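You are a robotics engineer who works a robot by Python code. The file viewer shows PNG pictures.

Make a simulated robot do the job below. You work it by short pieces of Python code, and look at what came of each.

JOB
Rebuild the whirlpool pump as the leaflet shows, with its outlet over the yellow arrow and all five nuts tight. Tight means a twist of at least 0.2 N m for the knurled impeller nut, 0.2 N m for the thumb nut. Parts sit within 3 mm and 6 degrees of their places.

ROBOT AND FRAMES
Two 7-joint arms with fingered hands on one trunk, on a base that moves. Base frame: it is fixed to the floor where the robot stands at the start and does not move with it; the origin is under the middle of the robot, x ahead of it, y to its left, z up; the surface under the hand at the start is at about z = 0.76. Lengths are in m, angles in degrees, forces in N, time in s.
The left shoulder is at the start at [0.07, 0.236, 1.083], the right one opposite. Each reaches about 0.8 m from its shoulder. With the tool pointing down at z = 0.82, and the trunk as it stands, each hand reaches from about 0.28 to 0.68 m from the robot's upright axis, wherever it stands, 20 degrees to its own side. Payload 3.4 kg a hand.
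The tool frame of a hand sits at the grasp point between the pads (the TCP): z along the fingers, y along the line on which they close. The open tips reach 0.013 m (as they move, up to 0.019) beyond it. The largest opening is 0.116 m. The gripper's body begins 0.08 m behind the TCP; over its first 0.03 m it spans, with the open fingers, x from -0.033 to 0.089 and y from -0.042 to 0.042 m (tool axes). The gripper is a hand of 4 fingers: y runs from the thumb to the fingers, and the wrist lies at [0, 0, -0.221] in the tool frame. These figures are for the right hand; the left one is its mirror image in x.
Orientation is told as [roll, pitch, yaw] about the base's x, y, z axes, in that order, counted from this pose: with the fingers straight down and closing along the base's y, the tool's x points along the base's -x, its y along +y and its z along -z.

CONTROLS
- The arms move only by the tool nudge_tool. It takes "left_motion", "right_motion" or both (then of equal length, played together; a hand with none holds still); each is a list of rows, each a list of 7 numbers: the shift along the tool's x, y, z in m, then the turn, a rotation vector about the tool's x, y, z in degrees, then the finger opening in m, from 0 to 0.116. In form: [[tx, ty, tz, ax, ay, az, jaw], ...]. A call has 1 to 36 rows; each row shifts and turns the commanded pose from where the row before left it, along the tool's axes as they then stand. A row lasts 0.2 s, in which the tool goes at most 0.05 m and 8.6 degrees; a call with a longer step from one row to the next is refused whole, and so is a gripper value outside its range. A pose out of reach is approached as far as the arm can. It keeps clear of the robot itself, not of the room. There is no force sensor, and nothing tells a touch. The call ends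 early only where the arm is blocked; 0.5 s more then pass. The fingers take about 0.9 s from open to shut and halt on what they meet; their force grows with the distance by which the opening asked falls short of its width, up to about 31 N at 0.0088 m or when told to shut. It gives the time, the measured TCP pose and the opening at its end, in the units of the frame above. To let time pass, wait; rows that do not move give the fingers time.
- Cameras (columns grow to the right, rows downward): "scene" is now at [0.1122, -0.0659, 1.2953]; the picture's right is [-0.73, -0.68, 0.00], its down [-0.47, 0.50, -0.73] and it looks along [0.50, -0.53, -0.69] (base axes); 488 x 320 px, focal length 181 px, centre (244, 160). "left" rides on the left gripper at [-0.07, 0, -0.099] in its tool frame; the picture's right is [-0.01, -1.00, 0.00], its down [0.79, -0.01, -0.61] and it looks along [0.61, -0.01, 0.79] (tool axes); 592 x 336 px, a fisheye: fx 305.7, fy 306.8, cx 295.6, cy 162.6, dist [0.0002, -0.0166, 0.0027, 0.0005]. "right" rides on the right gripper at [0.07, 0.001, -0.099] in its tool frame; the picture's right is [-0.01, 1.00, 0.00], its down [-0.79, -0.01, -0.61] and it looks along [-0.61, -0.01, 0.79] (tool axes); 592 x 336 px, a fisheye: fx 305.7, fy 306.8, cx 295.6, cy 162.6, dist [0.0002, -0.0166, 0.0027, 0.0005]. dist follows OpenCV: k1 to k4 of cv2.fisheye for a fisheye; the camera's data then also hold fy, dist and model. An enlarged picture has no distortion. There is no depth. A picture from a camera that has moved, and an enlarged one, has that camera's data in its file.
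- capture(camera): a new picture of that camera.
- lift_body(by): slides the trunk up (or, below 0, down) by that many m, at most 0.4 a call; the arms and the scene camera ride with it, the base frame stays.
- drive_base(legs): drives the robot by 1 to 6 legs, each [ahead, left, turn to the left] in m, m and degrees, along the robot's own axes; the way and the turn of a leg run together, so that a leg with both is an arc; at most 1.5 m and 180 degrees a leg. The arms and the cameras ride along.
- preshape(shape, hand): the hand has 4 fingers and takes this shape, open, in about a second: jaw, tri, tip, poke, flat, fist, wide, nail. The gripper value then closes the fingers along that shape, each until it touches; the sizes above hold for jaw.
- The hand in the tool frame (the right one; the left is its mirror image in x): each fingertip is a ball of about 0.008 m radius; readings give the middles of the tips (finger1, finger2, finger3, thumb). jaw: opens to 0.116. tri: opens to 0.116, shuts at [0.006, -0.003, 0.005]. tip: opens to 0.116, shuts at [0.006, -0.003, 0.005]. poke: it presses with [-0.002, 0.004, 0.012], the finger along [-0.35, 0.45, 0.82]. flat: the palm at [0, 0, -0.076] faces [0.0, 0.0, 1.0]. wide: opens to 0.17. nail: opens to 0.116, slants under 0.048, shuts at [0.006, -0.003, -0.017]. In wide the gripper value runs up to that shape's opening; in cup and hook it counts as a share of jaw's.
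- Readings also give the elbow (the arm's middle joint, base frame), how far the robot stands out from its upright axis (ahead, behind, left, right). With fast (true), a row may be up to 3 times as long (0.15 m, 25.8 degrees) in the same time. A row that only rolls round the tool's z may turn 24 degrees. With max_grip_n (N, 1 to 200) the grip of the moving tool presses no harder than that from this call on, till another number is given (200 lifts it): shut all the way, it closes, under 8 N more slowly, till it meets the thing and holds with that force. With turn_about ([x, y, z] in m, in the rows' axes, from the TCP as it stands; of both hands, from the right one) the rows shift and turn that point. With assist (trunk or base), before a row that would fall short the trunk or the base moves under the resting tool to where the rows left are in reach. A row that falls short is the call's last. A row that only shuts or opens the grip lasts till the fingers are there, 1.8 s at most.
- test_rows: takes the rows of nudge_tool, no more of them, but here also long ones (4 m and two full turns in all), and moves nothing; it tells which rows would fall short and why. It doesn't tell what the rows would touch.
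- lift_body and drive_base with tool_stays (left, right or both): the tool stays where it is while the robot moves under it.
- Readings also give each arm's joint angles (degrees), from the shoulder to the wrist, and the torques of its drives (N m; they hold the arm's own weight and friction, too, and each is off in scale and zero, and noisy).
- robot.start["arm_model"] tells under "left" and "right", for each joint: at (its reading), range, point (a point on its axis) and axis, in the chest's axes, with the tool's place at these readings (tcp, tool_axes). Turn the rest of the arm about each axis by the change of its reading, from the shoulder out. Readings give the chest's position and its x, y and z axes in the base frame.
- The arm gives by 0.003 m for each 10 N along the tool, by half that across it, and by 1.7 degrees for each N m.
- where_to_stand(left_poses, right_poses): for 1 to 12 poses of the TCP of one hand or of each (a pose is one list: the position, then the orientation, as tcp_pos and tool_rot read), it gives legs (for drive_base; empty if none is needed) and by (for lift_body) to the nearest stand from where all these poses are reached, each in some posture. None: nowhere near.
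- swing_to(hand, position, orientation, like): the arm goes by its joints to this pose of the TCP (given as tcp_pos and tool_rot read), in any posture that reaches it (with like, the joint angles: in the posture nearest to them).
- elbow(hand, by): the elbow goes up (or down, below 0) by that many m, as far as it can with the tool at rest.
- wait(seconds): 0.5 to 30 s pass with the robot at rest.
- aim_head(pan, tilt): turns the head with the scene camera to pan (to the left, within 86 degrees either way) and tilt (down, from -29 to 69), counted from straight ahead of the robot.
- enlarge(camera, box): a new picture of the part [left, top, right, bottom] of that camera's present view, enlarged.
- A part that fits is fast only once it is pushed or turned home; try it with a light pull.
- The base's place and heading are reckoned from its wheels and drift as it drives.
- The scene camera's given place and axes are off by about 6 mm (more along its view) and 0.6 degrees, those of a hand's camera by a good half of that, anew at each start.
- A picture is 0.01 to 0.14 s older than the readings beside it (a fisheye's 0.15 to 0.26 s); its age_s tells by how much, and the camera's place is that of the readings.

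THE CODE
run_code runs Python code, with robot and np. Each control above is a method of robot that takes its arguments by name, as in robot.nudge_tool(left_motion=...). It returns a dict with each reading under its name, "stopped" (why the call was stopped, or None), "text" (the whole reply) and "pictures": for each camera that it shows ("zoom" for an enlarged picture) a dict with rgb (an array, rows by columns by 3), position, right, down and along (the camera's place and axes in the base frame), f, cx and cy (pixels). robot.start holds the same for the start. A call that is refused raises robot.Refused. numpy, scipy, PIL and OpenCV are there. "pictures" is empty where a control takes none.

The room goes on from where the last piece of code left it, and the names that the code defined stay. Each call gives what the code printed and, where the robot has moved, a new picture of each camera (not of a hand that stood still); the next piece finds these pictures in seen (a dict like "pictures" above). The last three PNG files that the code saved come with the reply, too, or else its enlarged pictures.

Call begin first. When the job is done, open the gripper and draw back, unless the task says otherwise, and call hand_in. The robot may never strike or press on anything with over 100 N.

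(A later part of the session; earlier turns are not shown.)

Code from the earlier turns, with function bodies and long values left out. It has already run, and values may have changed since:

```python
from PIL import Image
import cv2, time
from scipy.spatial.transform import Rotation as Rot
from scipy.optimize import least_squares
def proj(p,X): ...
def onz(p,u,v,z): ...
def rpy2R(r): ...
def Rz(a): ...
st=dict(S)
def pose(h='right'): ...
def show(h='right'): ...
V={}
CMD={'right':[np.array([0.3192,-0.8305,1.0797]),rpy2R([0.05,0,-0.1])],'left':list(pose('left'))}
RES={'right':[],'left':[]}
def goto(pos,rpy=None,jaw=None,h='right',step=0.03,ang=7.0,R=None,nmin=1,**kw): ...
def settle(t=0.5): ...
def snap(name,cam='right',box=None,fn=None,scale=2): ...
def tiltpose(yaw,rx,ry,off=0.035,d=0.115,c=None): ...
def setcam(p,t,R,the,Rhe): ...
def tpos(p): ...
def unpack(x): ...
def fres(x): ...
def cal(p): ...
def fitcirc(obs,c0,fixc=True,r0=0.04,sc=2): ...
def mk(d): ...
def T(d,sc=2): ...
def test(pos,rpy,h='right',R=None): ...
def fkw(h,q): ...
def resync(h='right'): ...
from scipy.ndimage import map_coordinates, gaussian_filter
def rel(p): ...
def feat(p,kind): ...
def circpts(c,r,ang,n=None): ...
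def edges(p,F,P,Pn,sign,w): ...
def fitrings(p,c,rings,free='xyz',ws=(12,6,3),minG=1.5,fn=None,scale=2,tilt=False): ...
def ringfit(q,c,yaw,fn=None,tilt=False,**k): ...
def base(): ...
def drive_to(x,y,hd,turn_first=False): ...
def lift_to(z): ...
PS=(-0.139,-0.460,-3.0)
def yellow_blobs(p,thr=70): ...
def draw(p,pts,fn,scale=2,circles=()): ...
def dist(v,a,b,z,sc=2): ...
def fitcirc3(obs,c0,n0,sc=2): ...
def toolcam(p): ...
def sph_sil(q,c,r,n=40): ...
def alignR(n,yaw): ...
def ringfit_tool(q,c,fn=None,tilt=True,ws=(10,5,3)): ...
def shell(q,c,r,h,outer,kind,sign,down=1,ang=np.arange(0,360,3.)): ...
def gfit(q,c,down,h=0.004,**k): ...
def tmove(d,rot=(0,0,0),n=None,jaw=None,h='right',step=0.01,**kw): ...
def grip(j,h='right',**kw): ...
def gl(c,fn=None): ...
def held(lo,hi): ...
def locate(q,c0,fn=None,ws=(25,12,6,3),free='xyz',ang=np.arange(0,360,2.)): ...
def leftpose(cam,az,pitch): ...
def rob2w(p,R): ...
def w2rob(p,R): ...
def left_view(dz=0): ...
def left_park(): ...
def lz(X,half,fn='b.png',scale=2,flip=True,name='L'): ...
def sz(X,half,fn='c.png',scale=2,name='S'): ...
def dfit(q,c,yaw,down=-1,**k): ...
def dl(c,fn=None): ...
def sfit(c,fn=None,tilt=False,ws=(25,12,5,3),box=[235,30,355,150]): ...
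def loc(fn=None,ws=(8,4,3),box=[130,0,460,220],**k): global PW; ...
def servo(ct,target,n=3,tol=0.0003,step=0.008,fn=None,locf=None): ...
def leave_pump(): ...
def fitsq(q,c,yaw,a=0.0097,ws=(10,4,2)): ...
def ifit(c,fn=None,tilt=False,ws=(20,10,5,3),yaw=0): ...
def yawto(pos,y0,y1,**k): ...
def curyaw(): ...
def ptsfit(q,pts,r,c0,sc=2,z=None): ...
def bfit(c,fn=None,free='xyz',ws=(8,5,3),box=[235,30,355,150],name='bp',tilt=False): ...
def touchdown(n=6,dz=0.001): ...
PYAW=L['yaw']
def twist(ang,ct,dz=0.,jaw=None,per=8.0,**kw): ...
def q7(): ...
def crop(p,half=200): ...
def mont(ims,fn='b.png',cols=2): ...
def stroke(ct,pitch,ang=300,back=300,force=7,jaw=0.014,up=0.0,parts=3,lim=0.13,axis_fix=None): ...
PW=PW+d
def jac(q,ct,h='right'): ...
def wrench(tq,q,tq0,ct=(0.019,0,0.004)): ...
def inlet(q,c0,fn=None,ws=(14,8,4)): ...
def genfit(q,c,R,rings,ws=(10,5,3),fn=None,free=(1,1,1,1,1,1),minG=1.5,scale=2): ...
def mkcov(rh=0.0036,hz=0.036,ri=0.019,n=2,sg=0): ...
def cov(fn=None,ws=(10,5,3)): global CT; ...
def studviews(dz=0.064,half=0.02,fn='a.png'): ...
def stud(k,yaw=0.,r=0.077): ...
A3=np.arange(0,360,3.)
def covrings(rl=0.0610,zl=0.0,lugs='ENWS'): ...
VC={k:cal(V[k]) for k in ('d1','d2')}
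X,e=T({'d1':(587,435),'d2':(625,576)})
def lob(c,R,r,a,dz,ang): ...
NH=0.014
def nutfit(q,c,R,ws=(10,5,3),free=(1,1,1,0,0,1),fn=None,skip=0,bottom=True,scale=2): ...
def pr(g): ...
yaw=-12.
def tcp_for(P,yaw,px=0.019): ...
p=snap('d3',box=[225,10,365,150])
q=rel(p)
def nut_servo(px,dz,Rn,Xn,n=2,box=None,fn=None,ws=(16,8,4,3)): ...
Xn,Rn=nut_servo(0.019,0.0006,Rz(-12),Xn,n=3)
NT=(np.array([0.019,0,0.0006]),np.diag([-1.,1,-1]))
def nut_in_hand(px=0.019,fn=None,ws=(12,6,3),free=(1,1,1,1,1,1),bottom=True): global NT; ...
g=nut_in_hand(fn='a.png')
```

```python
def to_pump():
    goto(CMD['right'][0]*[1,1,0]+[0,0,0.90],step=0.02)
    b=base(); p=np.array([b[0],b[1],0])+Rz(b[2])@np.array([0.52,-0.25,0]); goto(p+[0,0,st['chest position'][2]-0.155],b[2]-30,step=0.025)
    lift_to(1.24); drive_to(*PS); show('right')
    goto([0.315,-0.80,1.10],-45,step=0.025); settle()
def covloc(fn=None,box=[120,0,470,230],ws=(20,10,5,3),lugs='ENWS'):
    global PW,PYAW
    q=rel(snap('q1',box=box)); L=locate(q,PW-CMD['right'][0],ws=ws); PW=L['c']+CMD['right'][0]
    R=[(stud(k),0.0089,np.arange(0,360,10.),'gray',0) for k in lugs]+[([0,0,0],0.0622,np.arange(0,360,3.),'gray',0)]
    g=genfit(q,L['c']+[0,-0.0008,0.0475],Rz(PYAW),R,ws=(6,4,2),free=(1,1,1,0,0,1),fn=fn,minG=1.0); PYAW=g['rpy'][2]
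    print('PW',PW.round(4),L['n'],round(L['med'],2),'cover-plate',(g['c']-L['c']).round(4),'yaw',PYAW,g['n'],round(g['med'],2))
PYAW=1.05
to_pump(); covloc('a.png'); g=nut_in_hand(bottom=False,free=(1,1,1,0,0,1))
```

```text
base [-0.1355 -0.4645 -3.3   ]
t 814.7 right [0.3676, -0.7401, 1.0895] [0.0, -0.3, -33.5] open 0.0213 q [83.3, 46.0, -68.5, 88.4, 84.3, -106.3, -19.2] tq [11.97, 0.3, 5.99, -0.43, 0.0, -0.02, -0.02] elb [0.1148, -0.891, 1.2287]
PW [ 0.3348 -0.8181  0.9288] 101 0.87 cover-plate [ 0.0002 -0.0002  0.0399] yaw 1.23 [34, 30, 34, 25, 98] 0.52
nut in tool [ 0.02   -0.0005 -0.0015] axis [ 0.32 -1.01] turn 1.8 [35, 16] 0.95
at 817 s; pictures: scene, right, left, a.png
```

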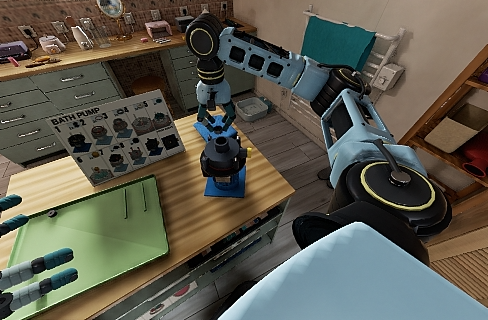

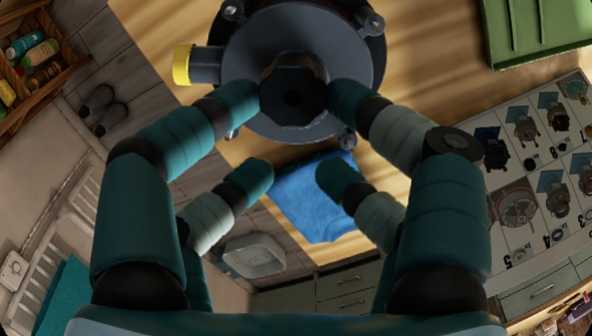

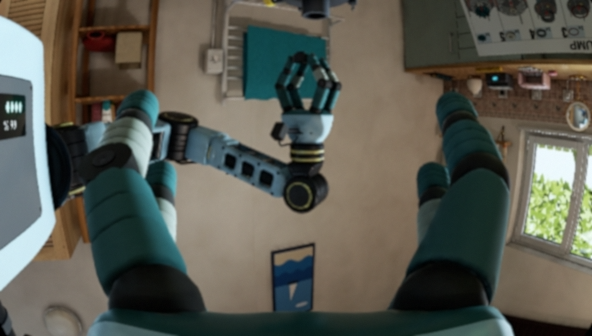

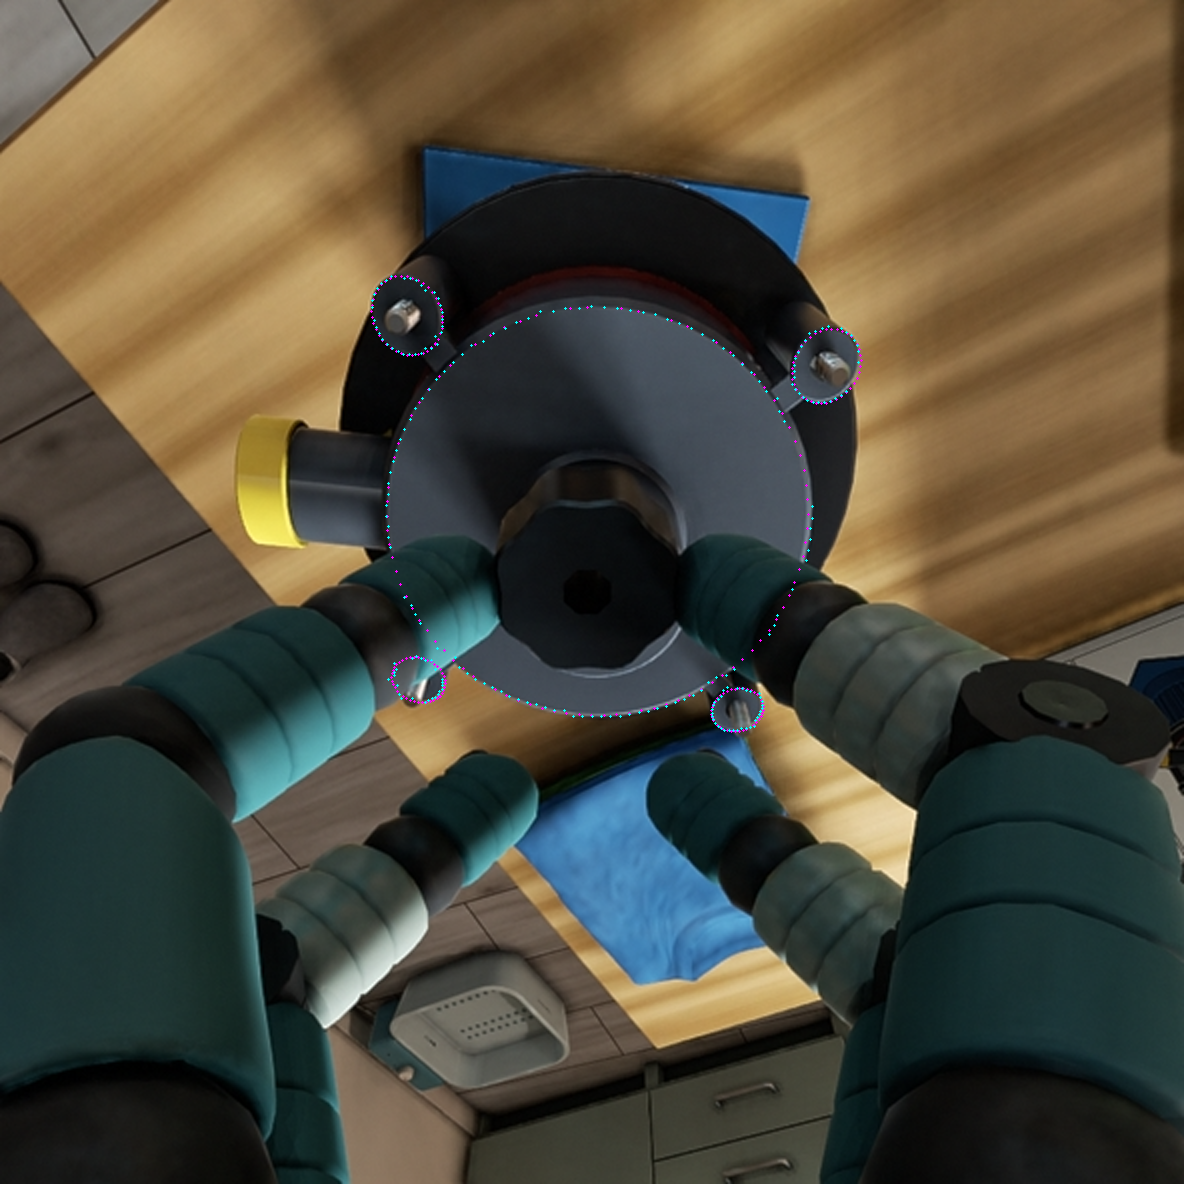

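```python
COFF=np.array([0,-0.0008,0.0475])
def covloc(fn=None,box=[120,0,470,230],ws=(8,4,2),lugs='ENWS',yawfree=True,first=False,inlet=False,extra=None):
    global PW,PYAW
    q=rel(snap('q1',box=box)); c=PW-CMD['right'][0]
    if first: c[2]=0.9215-CMD['right'][0][2]; c=locate(q,c,ws=(25,12,6,3),free='xy')['c']
    R=[(stud(k),0.0089,np.arange(0,360,8.),'gray',0) for k in lugs]+[([0,0,0],0.0622,np.arange(0,360,2.),'gray',0)]+([([0,0,0.0365],0.019,A3,'gray',0)] if inlet else [])
    g=genfit(q,c+COFF,Rz(PYAW),R,ws=ws,free=(1,1,1,0,0,yawfree),fn=fn,minG=1.0); PYAW=g['rpy'][2]; PW=g['c']-COFF+CMD['right'][0]
    print('PW',PW.round(4),'yaw',PYAW,g['n'],round(g['med'],2)); return g
g=covloc(first=True)
NT=(np.array([0.0191,0.0002,-0.0002]),np.diag([-1.,1,-1]))
def SP(k): return PW+stud(k,PYAW)+[0,0,0.0612]
goto(tcp_for(SP('E'),20)+[0,0,0.06],20,step=0.02)
left_view()
goto(tcp_for(SP('E'),20)+[0,0,0.014+0.025],20,step=0.01); settle(); show('right')
p=snap('q2',box=[150,0,440,200]); q=rel(p); c=PW-CMD['right'][0]
draw(q,[SP('E')-CMD['right'][0]],'a.png',2,[(c+COFF,0.0622),(c+COFF+stud('E',PYAW),0.0089),(c,0.0875)])
lz(SP('E')+[0,0,0.012],0.03,'b.png',scale=1.5)
```

```text
PW [ 0.335  -0.8174  0.9215] yaw 1.25 [40, 35, 42, 33, 154] 0.51
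t 824.8 right [0.4295, -0.8194, 1.0214] [0.3, 0.0, 19.9] open 0.0192 q [80.1, 41.3, -71.1, 62.9, 77.7, -97.5, -93.7] tq [13.54, 0.66, 5.42, 0.17, -0.03, 0.01, -0.01] elb [0.1288, -0.8728, 1.2121]
at 825 s; pictures: scene, right, left, a.png, b.png
```

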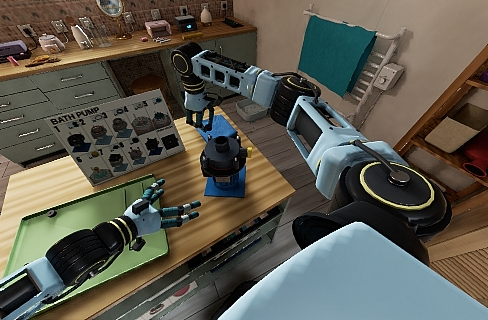

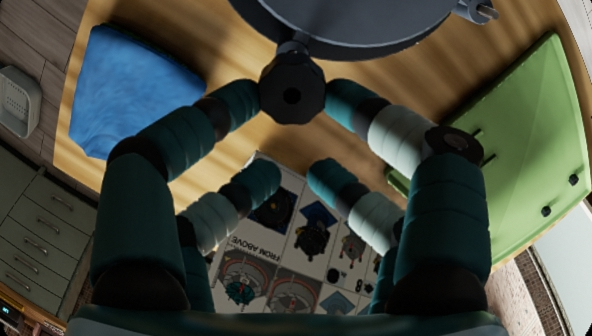

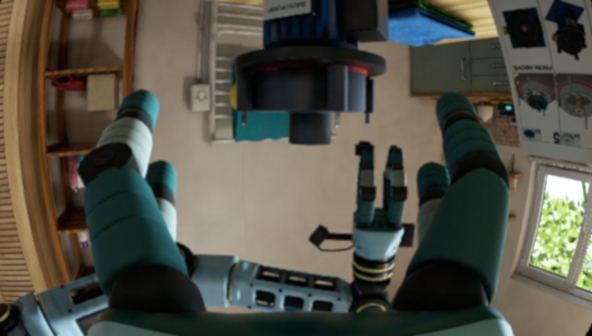

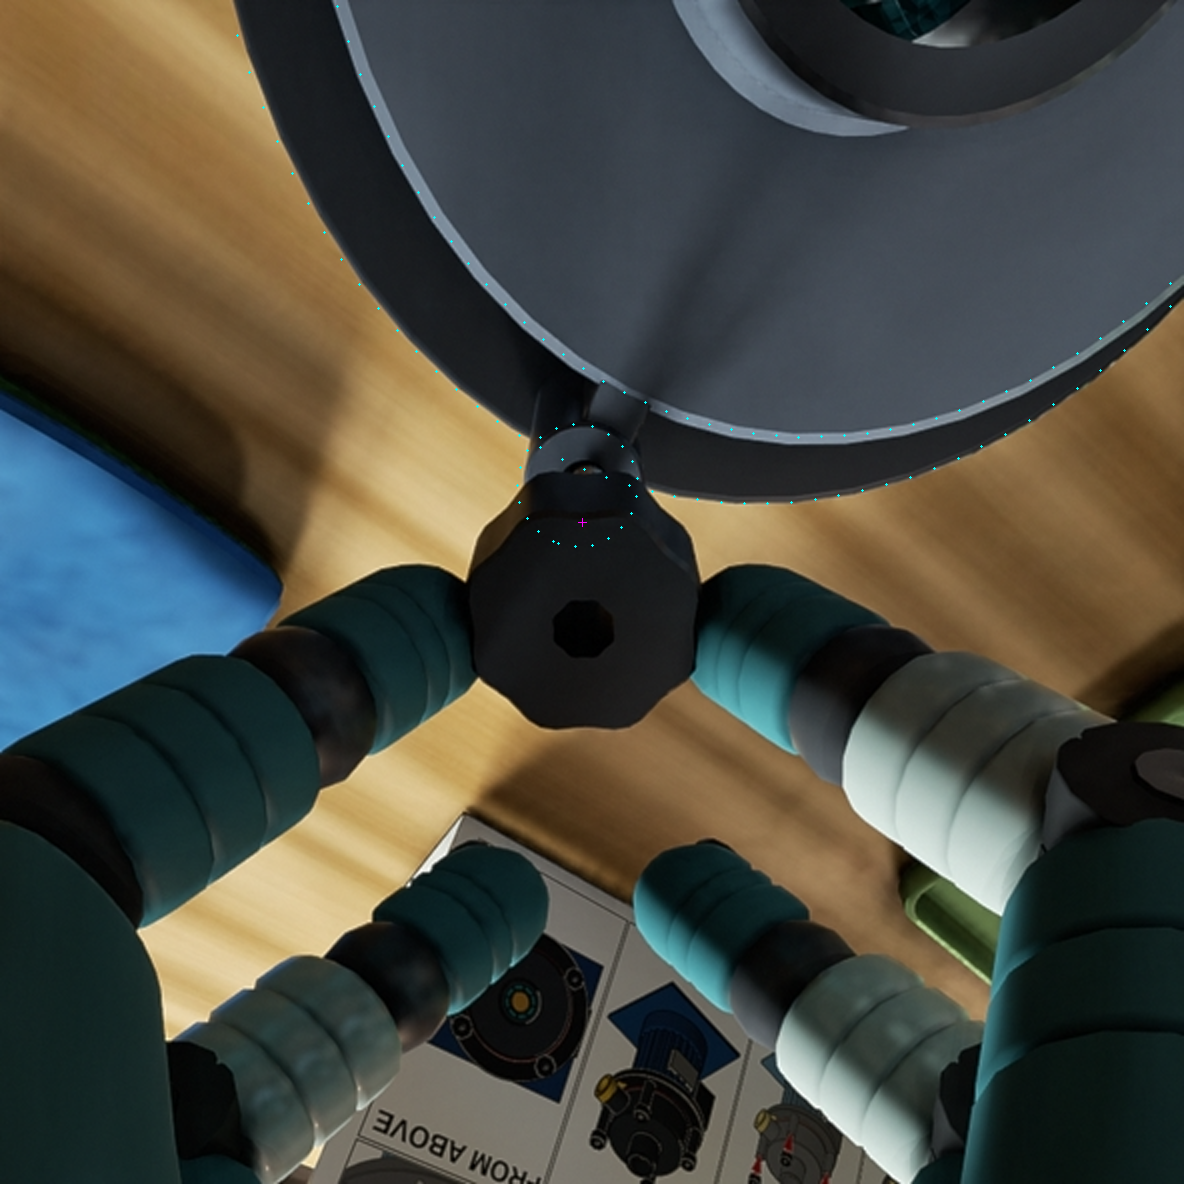

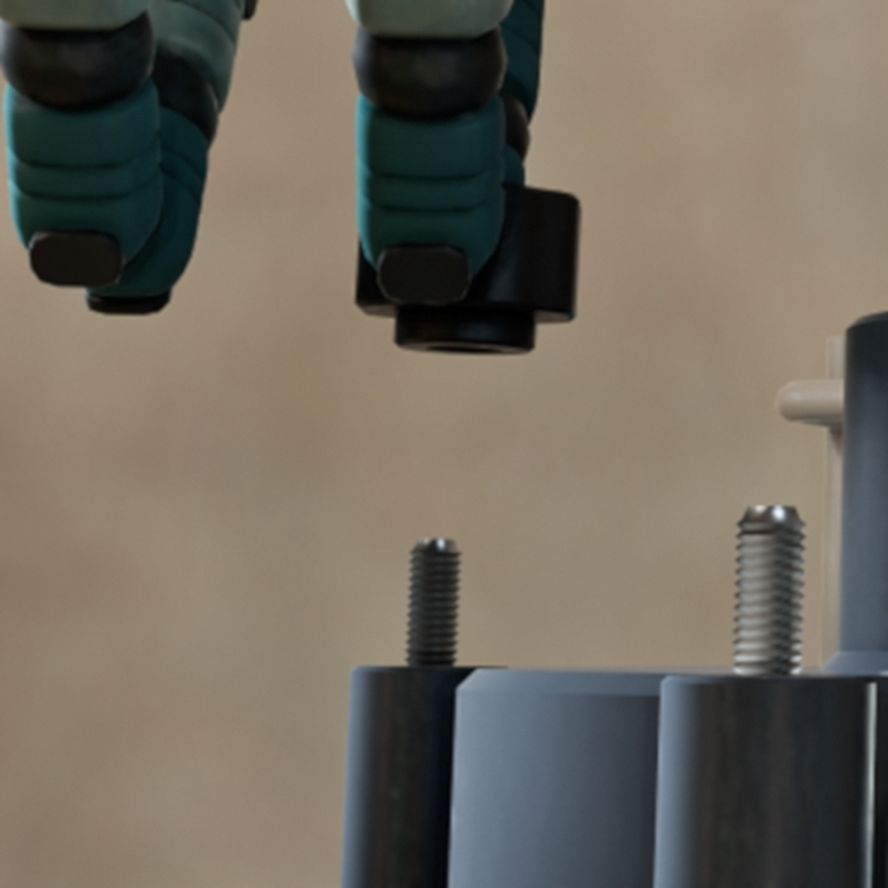

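```python
g=nut_in_hand(bottom=False,free=(1,1,1,0,0,1),fn='c.png')
goto(CMD['right'][0]+0.0027*np.array([np.cos(0.31),np.sin(0.31),0])-[0,0,0.018],step=0.006); settle(); show('right')
p=snap('q2',box=[150,0,440,200]); q=rel(p); c=PW-CMD['right'][0]
draw(q,[SP('E')-CMD['right'][0]],'a.png',2,[(c+COFF,0.0622),(c+COFF+stud('E',PYAW),0.0089),(c,0.0875)])
lz(SP('E')+[0,0,0.004],0.03,'b.png',scale=1.5)
```

```text
nut in tool [0.0179 0.0004 0.0039] axis [-0. -0.] turn -9.3 [14, 11] 0.64
t 826.7 right [0.4313, -0.8184, 1.0041] [0.3, 0.0, 19.9] open 0.0189 q [80.9, 41.1, -75.1, 61.8, 79.8, -94.5, -93.9] tq [13.42, 0.91, 5.49, -0.01, 0.03, 0.01, 0.02] elb [0.1296, -0.8778, 1.2105]
at 827 s; pictures: scene, right, c.png, a.png, b.png
```

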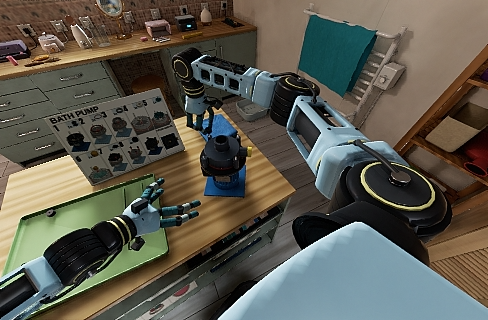

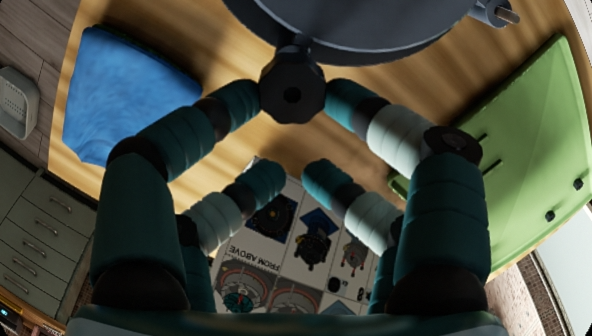

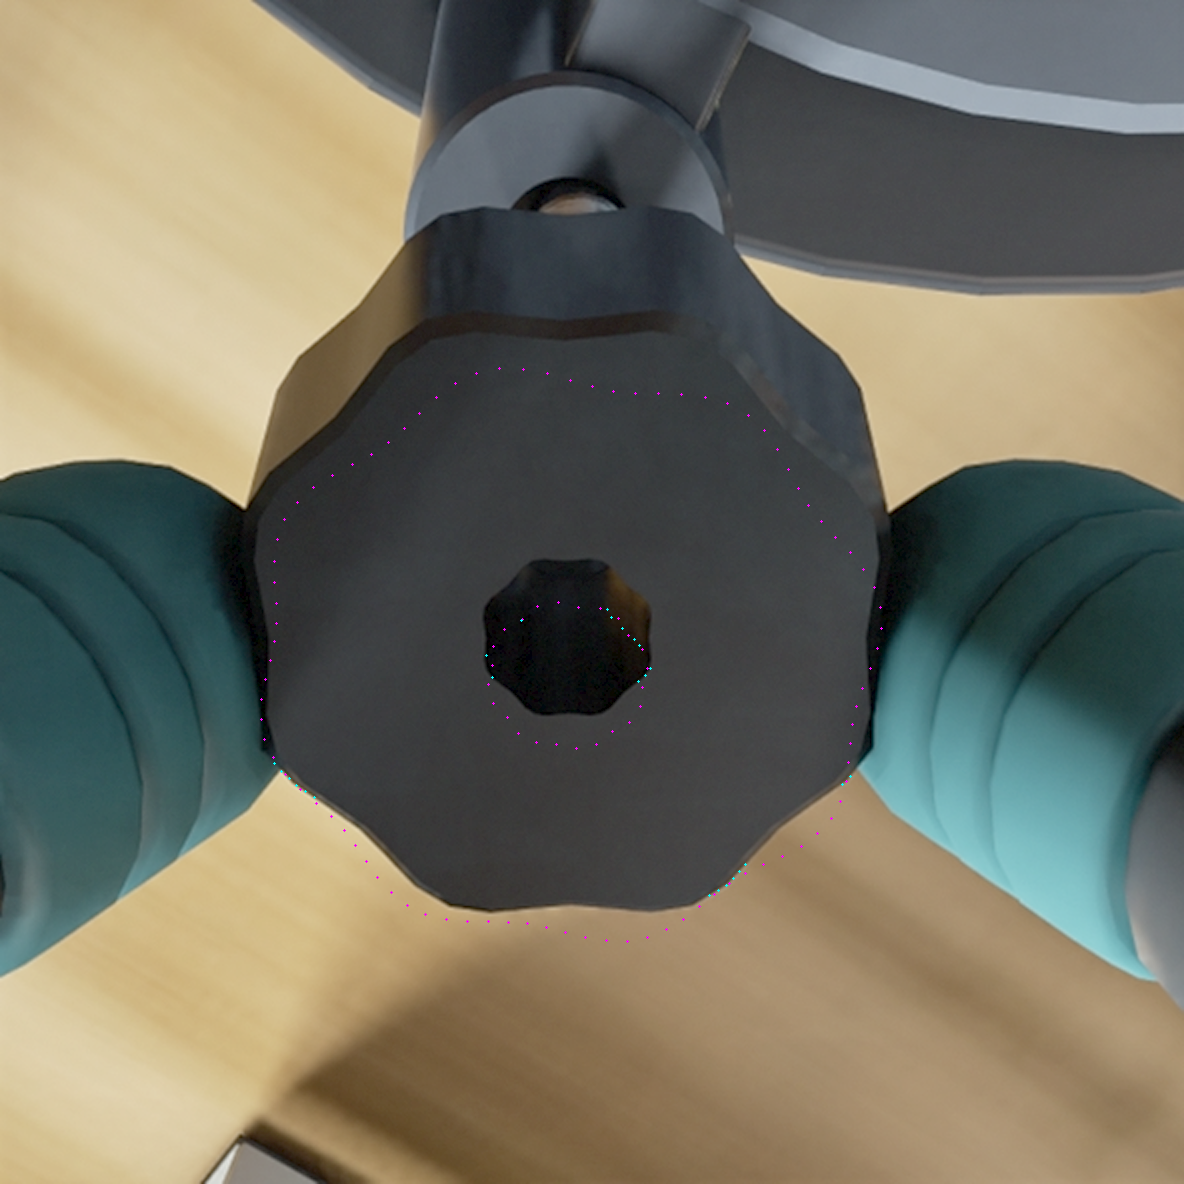

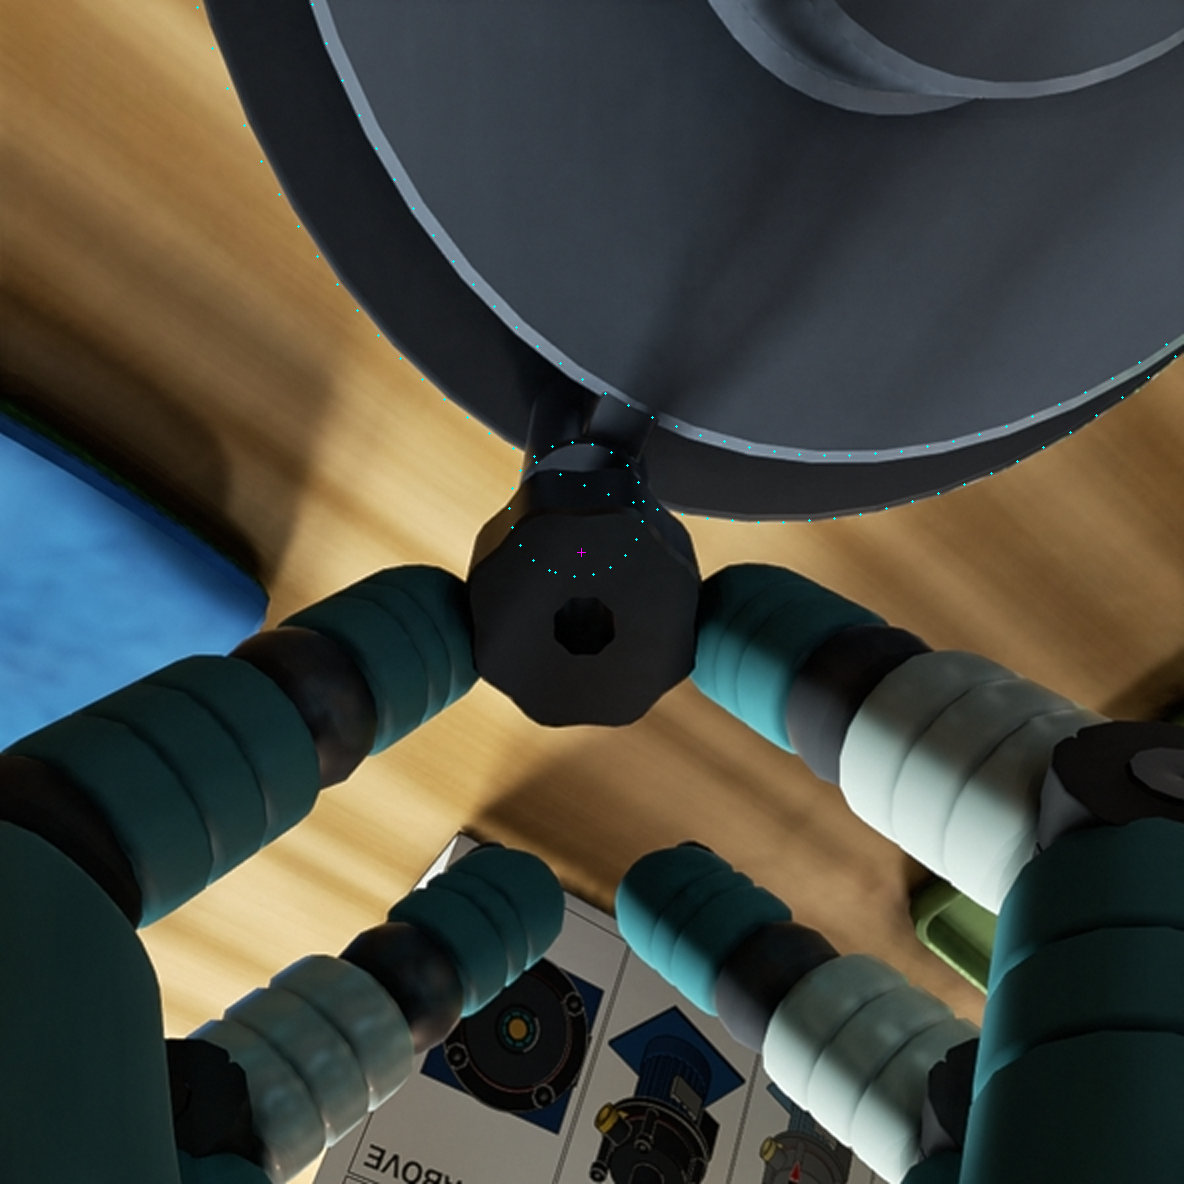

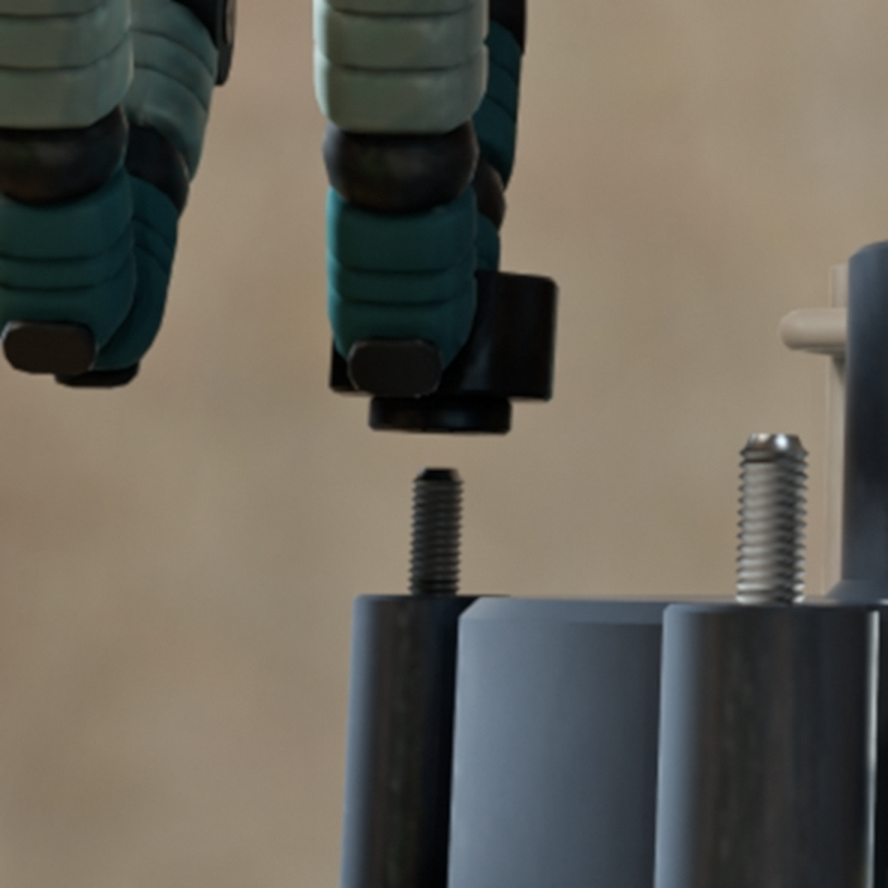

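```python
ims=[]; tot=0
for d in [0.005,0.002,0.002,0.0015,0.0015,0.0015]:
    goto(CMD['right'][0]-[0,0,d],step=0.002); settle(); tot+=d; tq=st['right_joint torques']; print(round(tot,4),tq,RES['right'][-1].round(4)[:3],st['right_opening'])
    ims.append(lz(SP('E')+[0,0,0.0],0.03,None)['rgb'][::-1,::-1][96:496,96:496].copy())
    if tq[0]<12.2: break
mont(ims,'b.png',3)
p=snap('nh',box=[235,35,355,155],fn='a.png',scale=1)
```

```text
0.005 [13.38, 0.9, 5.27, -0.06, -0.02, 0.01, -0.02] [-0.      0.0002  0.001 ] 0.0194
0.007 [13.61, 0.86, 5.29, 0.31, -0.01, 0.02, -0.02] [-0.0008  0.0011  0.0009] 0.0199
0.009 [13.31, 0.76, 5.16, -0.04, 0.02, -0.04, -0.05] [-0.0008 -0.      0.0018] 0.0189
0.0105 [13.35, 1.05, 5.3, 0.14, -0.01, 0.02, -0.04] [-0.0003 -0.0006  0.0003] 0.0189
0.012 [13.34, 0.95, 5.39, 0.0, 0.13, -0.05, 0.02] [-0.0006  0.001  -0.    ] 0.0187
0.0135 [13.08, 1.4, 5.15, 0.09, -0.03, -0.37, -0.05] [0.0001 0.001  0.0003] 0.02
at 835 s; pictures: scene, right, b.png, a.png
```

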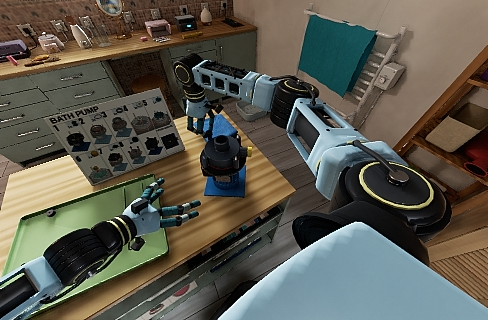

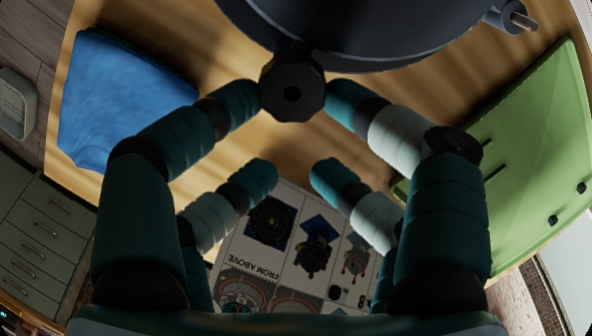

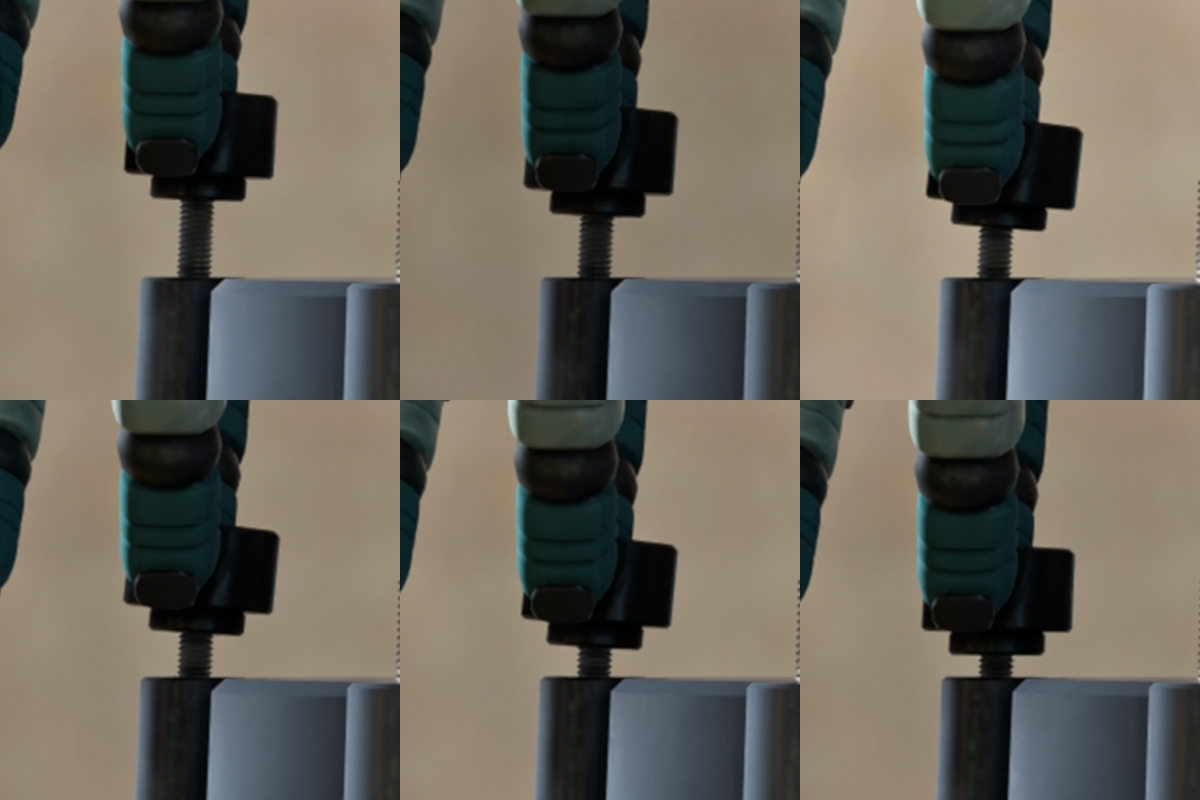

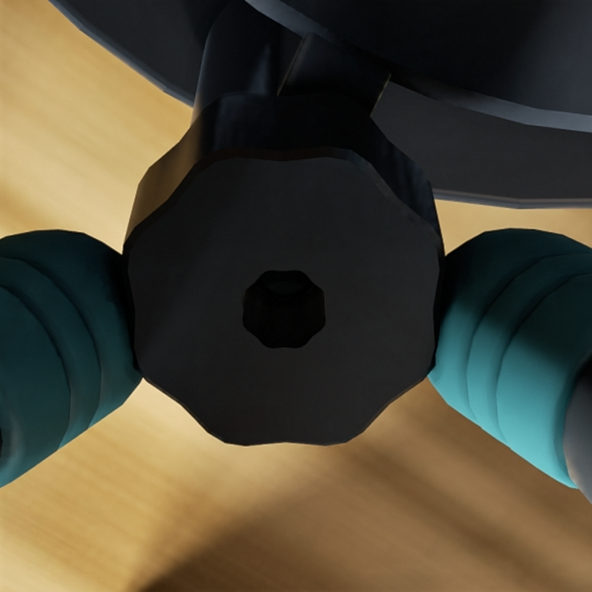

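```python
grip(0.036); show('right')
def nutsee(px,Xn,Rn,fn=None,ws=(16,8,4,3),free=(1,1,1,0,0,1),bottom=False):
    q=rel(snap('nn',box=[225,25,365,165] if px>0 else [225,105,365,245])); g=nutfit(q,Xn-CMD['right'][0],Rn,ws=ws,fn=fn,bottom=bottom,free=free)
    return g['c']+CMD['right'][0],g['R'],g
Xn=CMD['right'][0]+CMD['right'][1]@[0.0215,0,0]
Xn,Rn,g=nutsee(0.019,Xn,Rz(20),'a.png'); pr(g); print(Xn-SP('E'), pose()[1].T@g['c'])
lz(SP('E')+[0,0,0.0],0.03,'b.png',scale=1.5)
```

```text
opening 0.0347 [[0.019, 0.0258, 0.0055], [-0.0193, 0.0255, 0.0041], [-0.0185, -0.0265, 0.0052], [0.0186, -0.0258, 0.0046]]
t 837.1 right [0.431, -0.8177, 0.9911] [0.3, 0.0, 19.9] open 0.0347 q [79.4, 41.0, -75.2, 61.8, 79.3, -93.0, -93.9] tq [13.48, 0.98, 5.45, -0.07, -0.01, 0.02, -0.03] elb [0.1288, -0.8772, 1.203]
{'c': array([-0.0205, -0.0069, -0.0004]), 'rpy': array([ 0.  ,  0.  , 19.64]), 'n': [81, 60], 'med': 0.26}
[-0.0001  0.0005  0.0071] [0.0216 0.0005 0.0004]
at 837 s; pictures: scene, right, a.png, b.png
```

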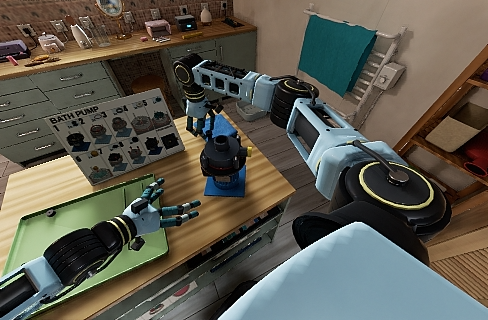

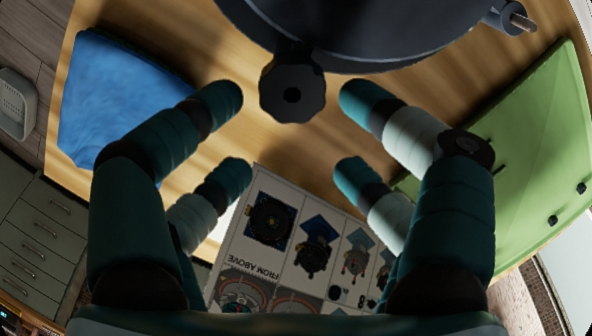

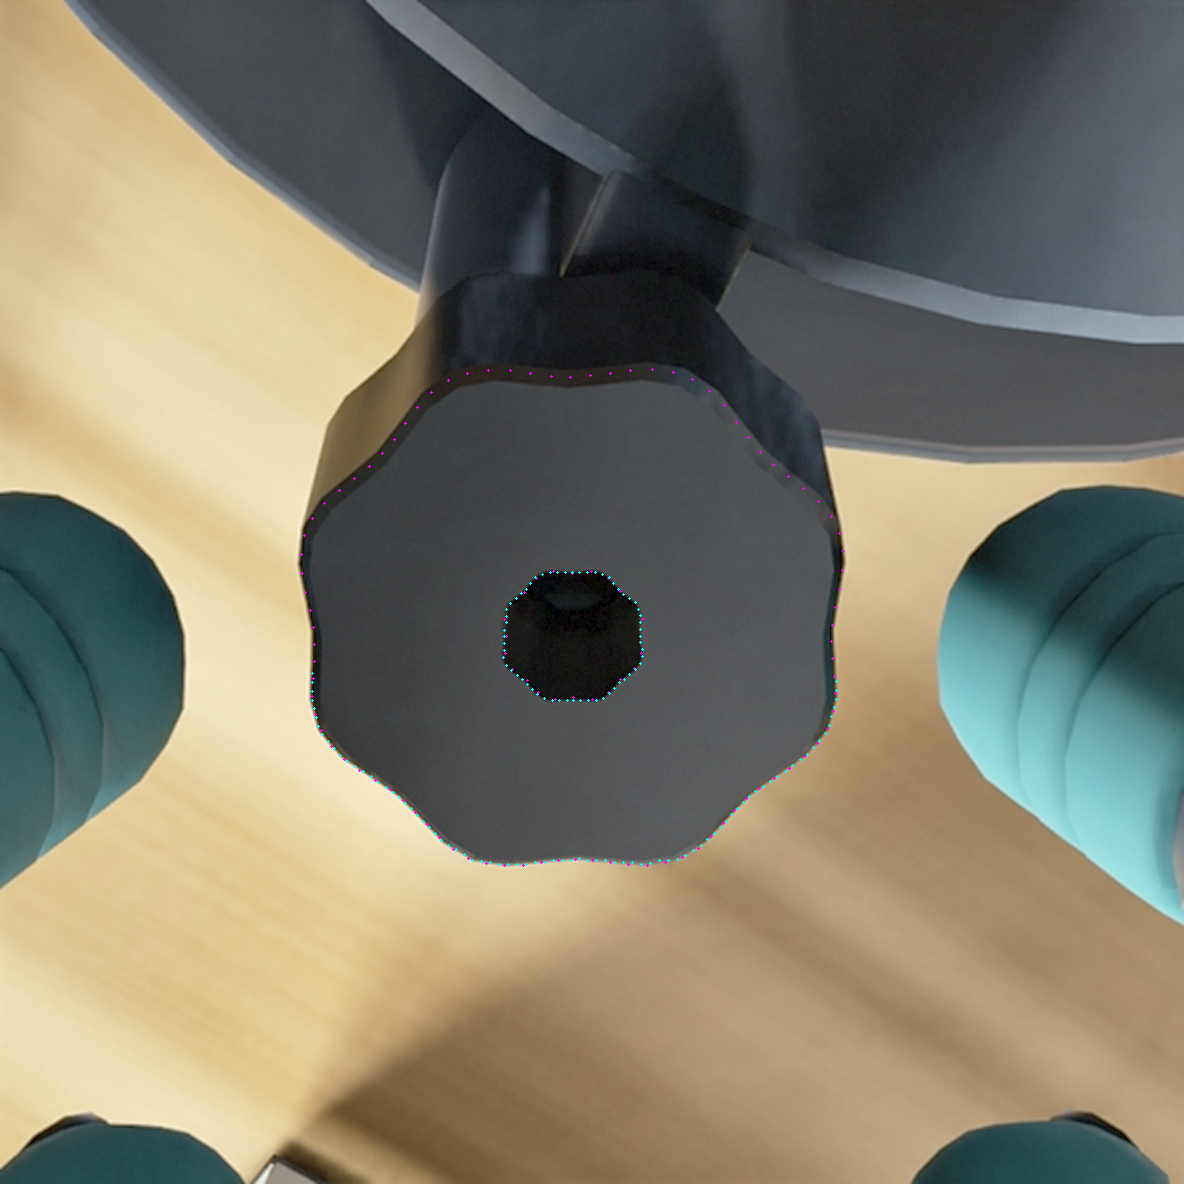

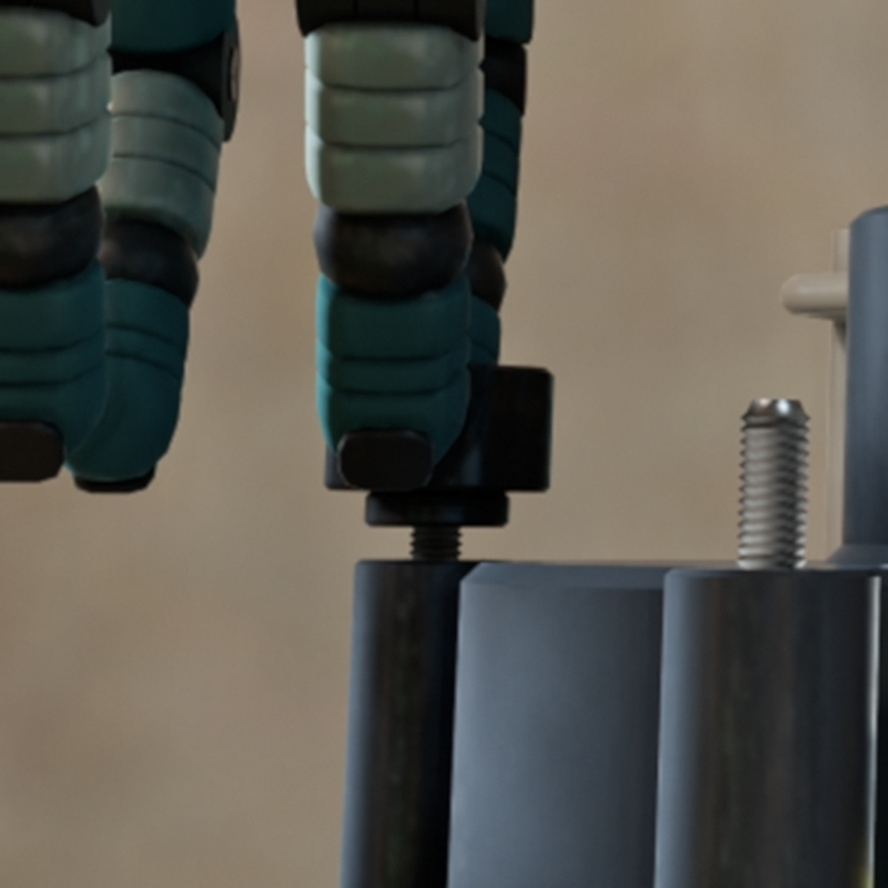

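```python
NS={'X':Xn,'R':Rn}
def ncentre(px,dz=0.0,n=2,fn=None,align=True,tol=0.0004):
    for i in range(n+1):
        NS['X'],NS['R'],g=nutsee(px,NS['X'],NS['R'],fn); e=g['c']+[0,0,dz]-pose()[1]@[px,0,0]
        ph=(g['rpy'][2]-st['right_tool_rot'][2]+22.5)%45-22.5
        good=g['n'][0]>45 and g['n'][1]>40 and g['med']<0.8
        print('   e',(e*1000).round(1),'ph',round(ph,1),g['n'],g['med'])
        if not good or np.linalg.norm(e)>0.007: raise RuntimeError('nut fit doubtful')
        if i==n or (np.abs(e[:2]).max()<tol and abs(e[2])<0.0008): break
        goto(CMD['right'][0]+e,step=0.005,nmin=2); settle()
    return ph
ncentre(0.019)
twist(-45,[0.019,0]); settle(); print(curyaw(),q7())
ph=ncentre(0.019)
ims=[lz(SP('E')+[-0.03,0,0.01],0.06,None)['rgb'][::-1,::-1].copy()]
grip(0.02,max_grip_n=9)
goto(CMD['right'][0]-[0,0,0.0006]); 
for i in range(3):
    twist(45,[0.019,0],dz=0.001*45/360); print(q7(),st['right_joint torques'],st['right_opening'],RES['right'][-1].round(4)[:3])
settle()
ims.append(lz(SP('E')+[-0.03,0,0.01],0.06,None)['rgb'][::-1,::-1].copy())
grip(0.036)
ims.append(lz(SP('E')+[-0.03,0,0.01],0.06,None)['rgb'][::-1,::-1].copy())
ims.append(lz(SP('E'),0.03,None)['rgb'][::-1,::-1].copy())
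mont(ims,'b.png',2)
sz(SP('E')+[-0.03,0,0.01],0.08,'a.png')
```

```text
e [-2.7 -0.4 -0.4] ph -0.3 [81, 60] 0.26
   e [-0.4 -0.5  0.5] ph -0.3 [81, 60] 0.5
   e [ 0.4  0.9 -0.7] ph -0.3 [81, 60] 0.49
65.00000000000004 -135.1
   e [ 0.1  0.8 -0.2] ph -0.2 [78, 60] 0.38
   e [ 0.1  0.1 -0.3] ph -0.2 [78, 60] 0.49
opening 0.0199 [[0.0193, 0.0184, 0.0041], [-0.0188, 0.0153, 0.0034], [-0.0187, -0.0143, 0.0031], [0.0187, -0.0192, 0.0049]]
-93.8 [13.16, 0.59, 5.46, 0.34, -0.1, 0.14, 0.02] 0.0204 [-0.0013  0.0006 -0.0001]
-50.6 [12.63, 0.53, 5.34, 0.46, 0.28, -0.28, -0.02] 0.021 [-0.0012 -0.      0.0008]
-5.7 [12.94, 2.12, 5.4, -0.31, -0.17, -0.12, -0.06] 0.0194 [-0.0011  0.0011  0.0001]
opening 0.0354 [[0.0185, 0.026, 0.0046], [-0.0187, 0.025, 0.004], [-0.0192, -0.026, 0.0053], [0.0178, -0.0257, 0.0043]]
at 853 s; pictures: scene, right, b.png, a.png
```

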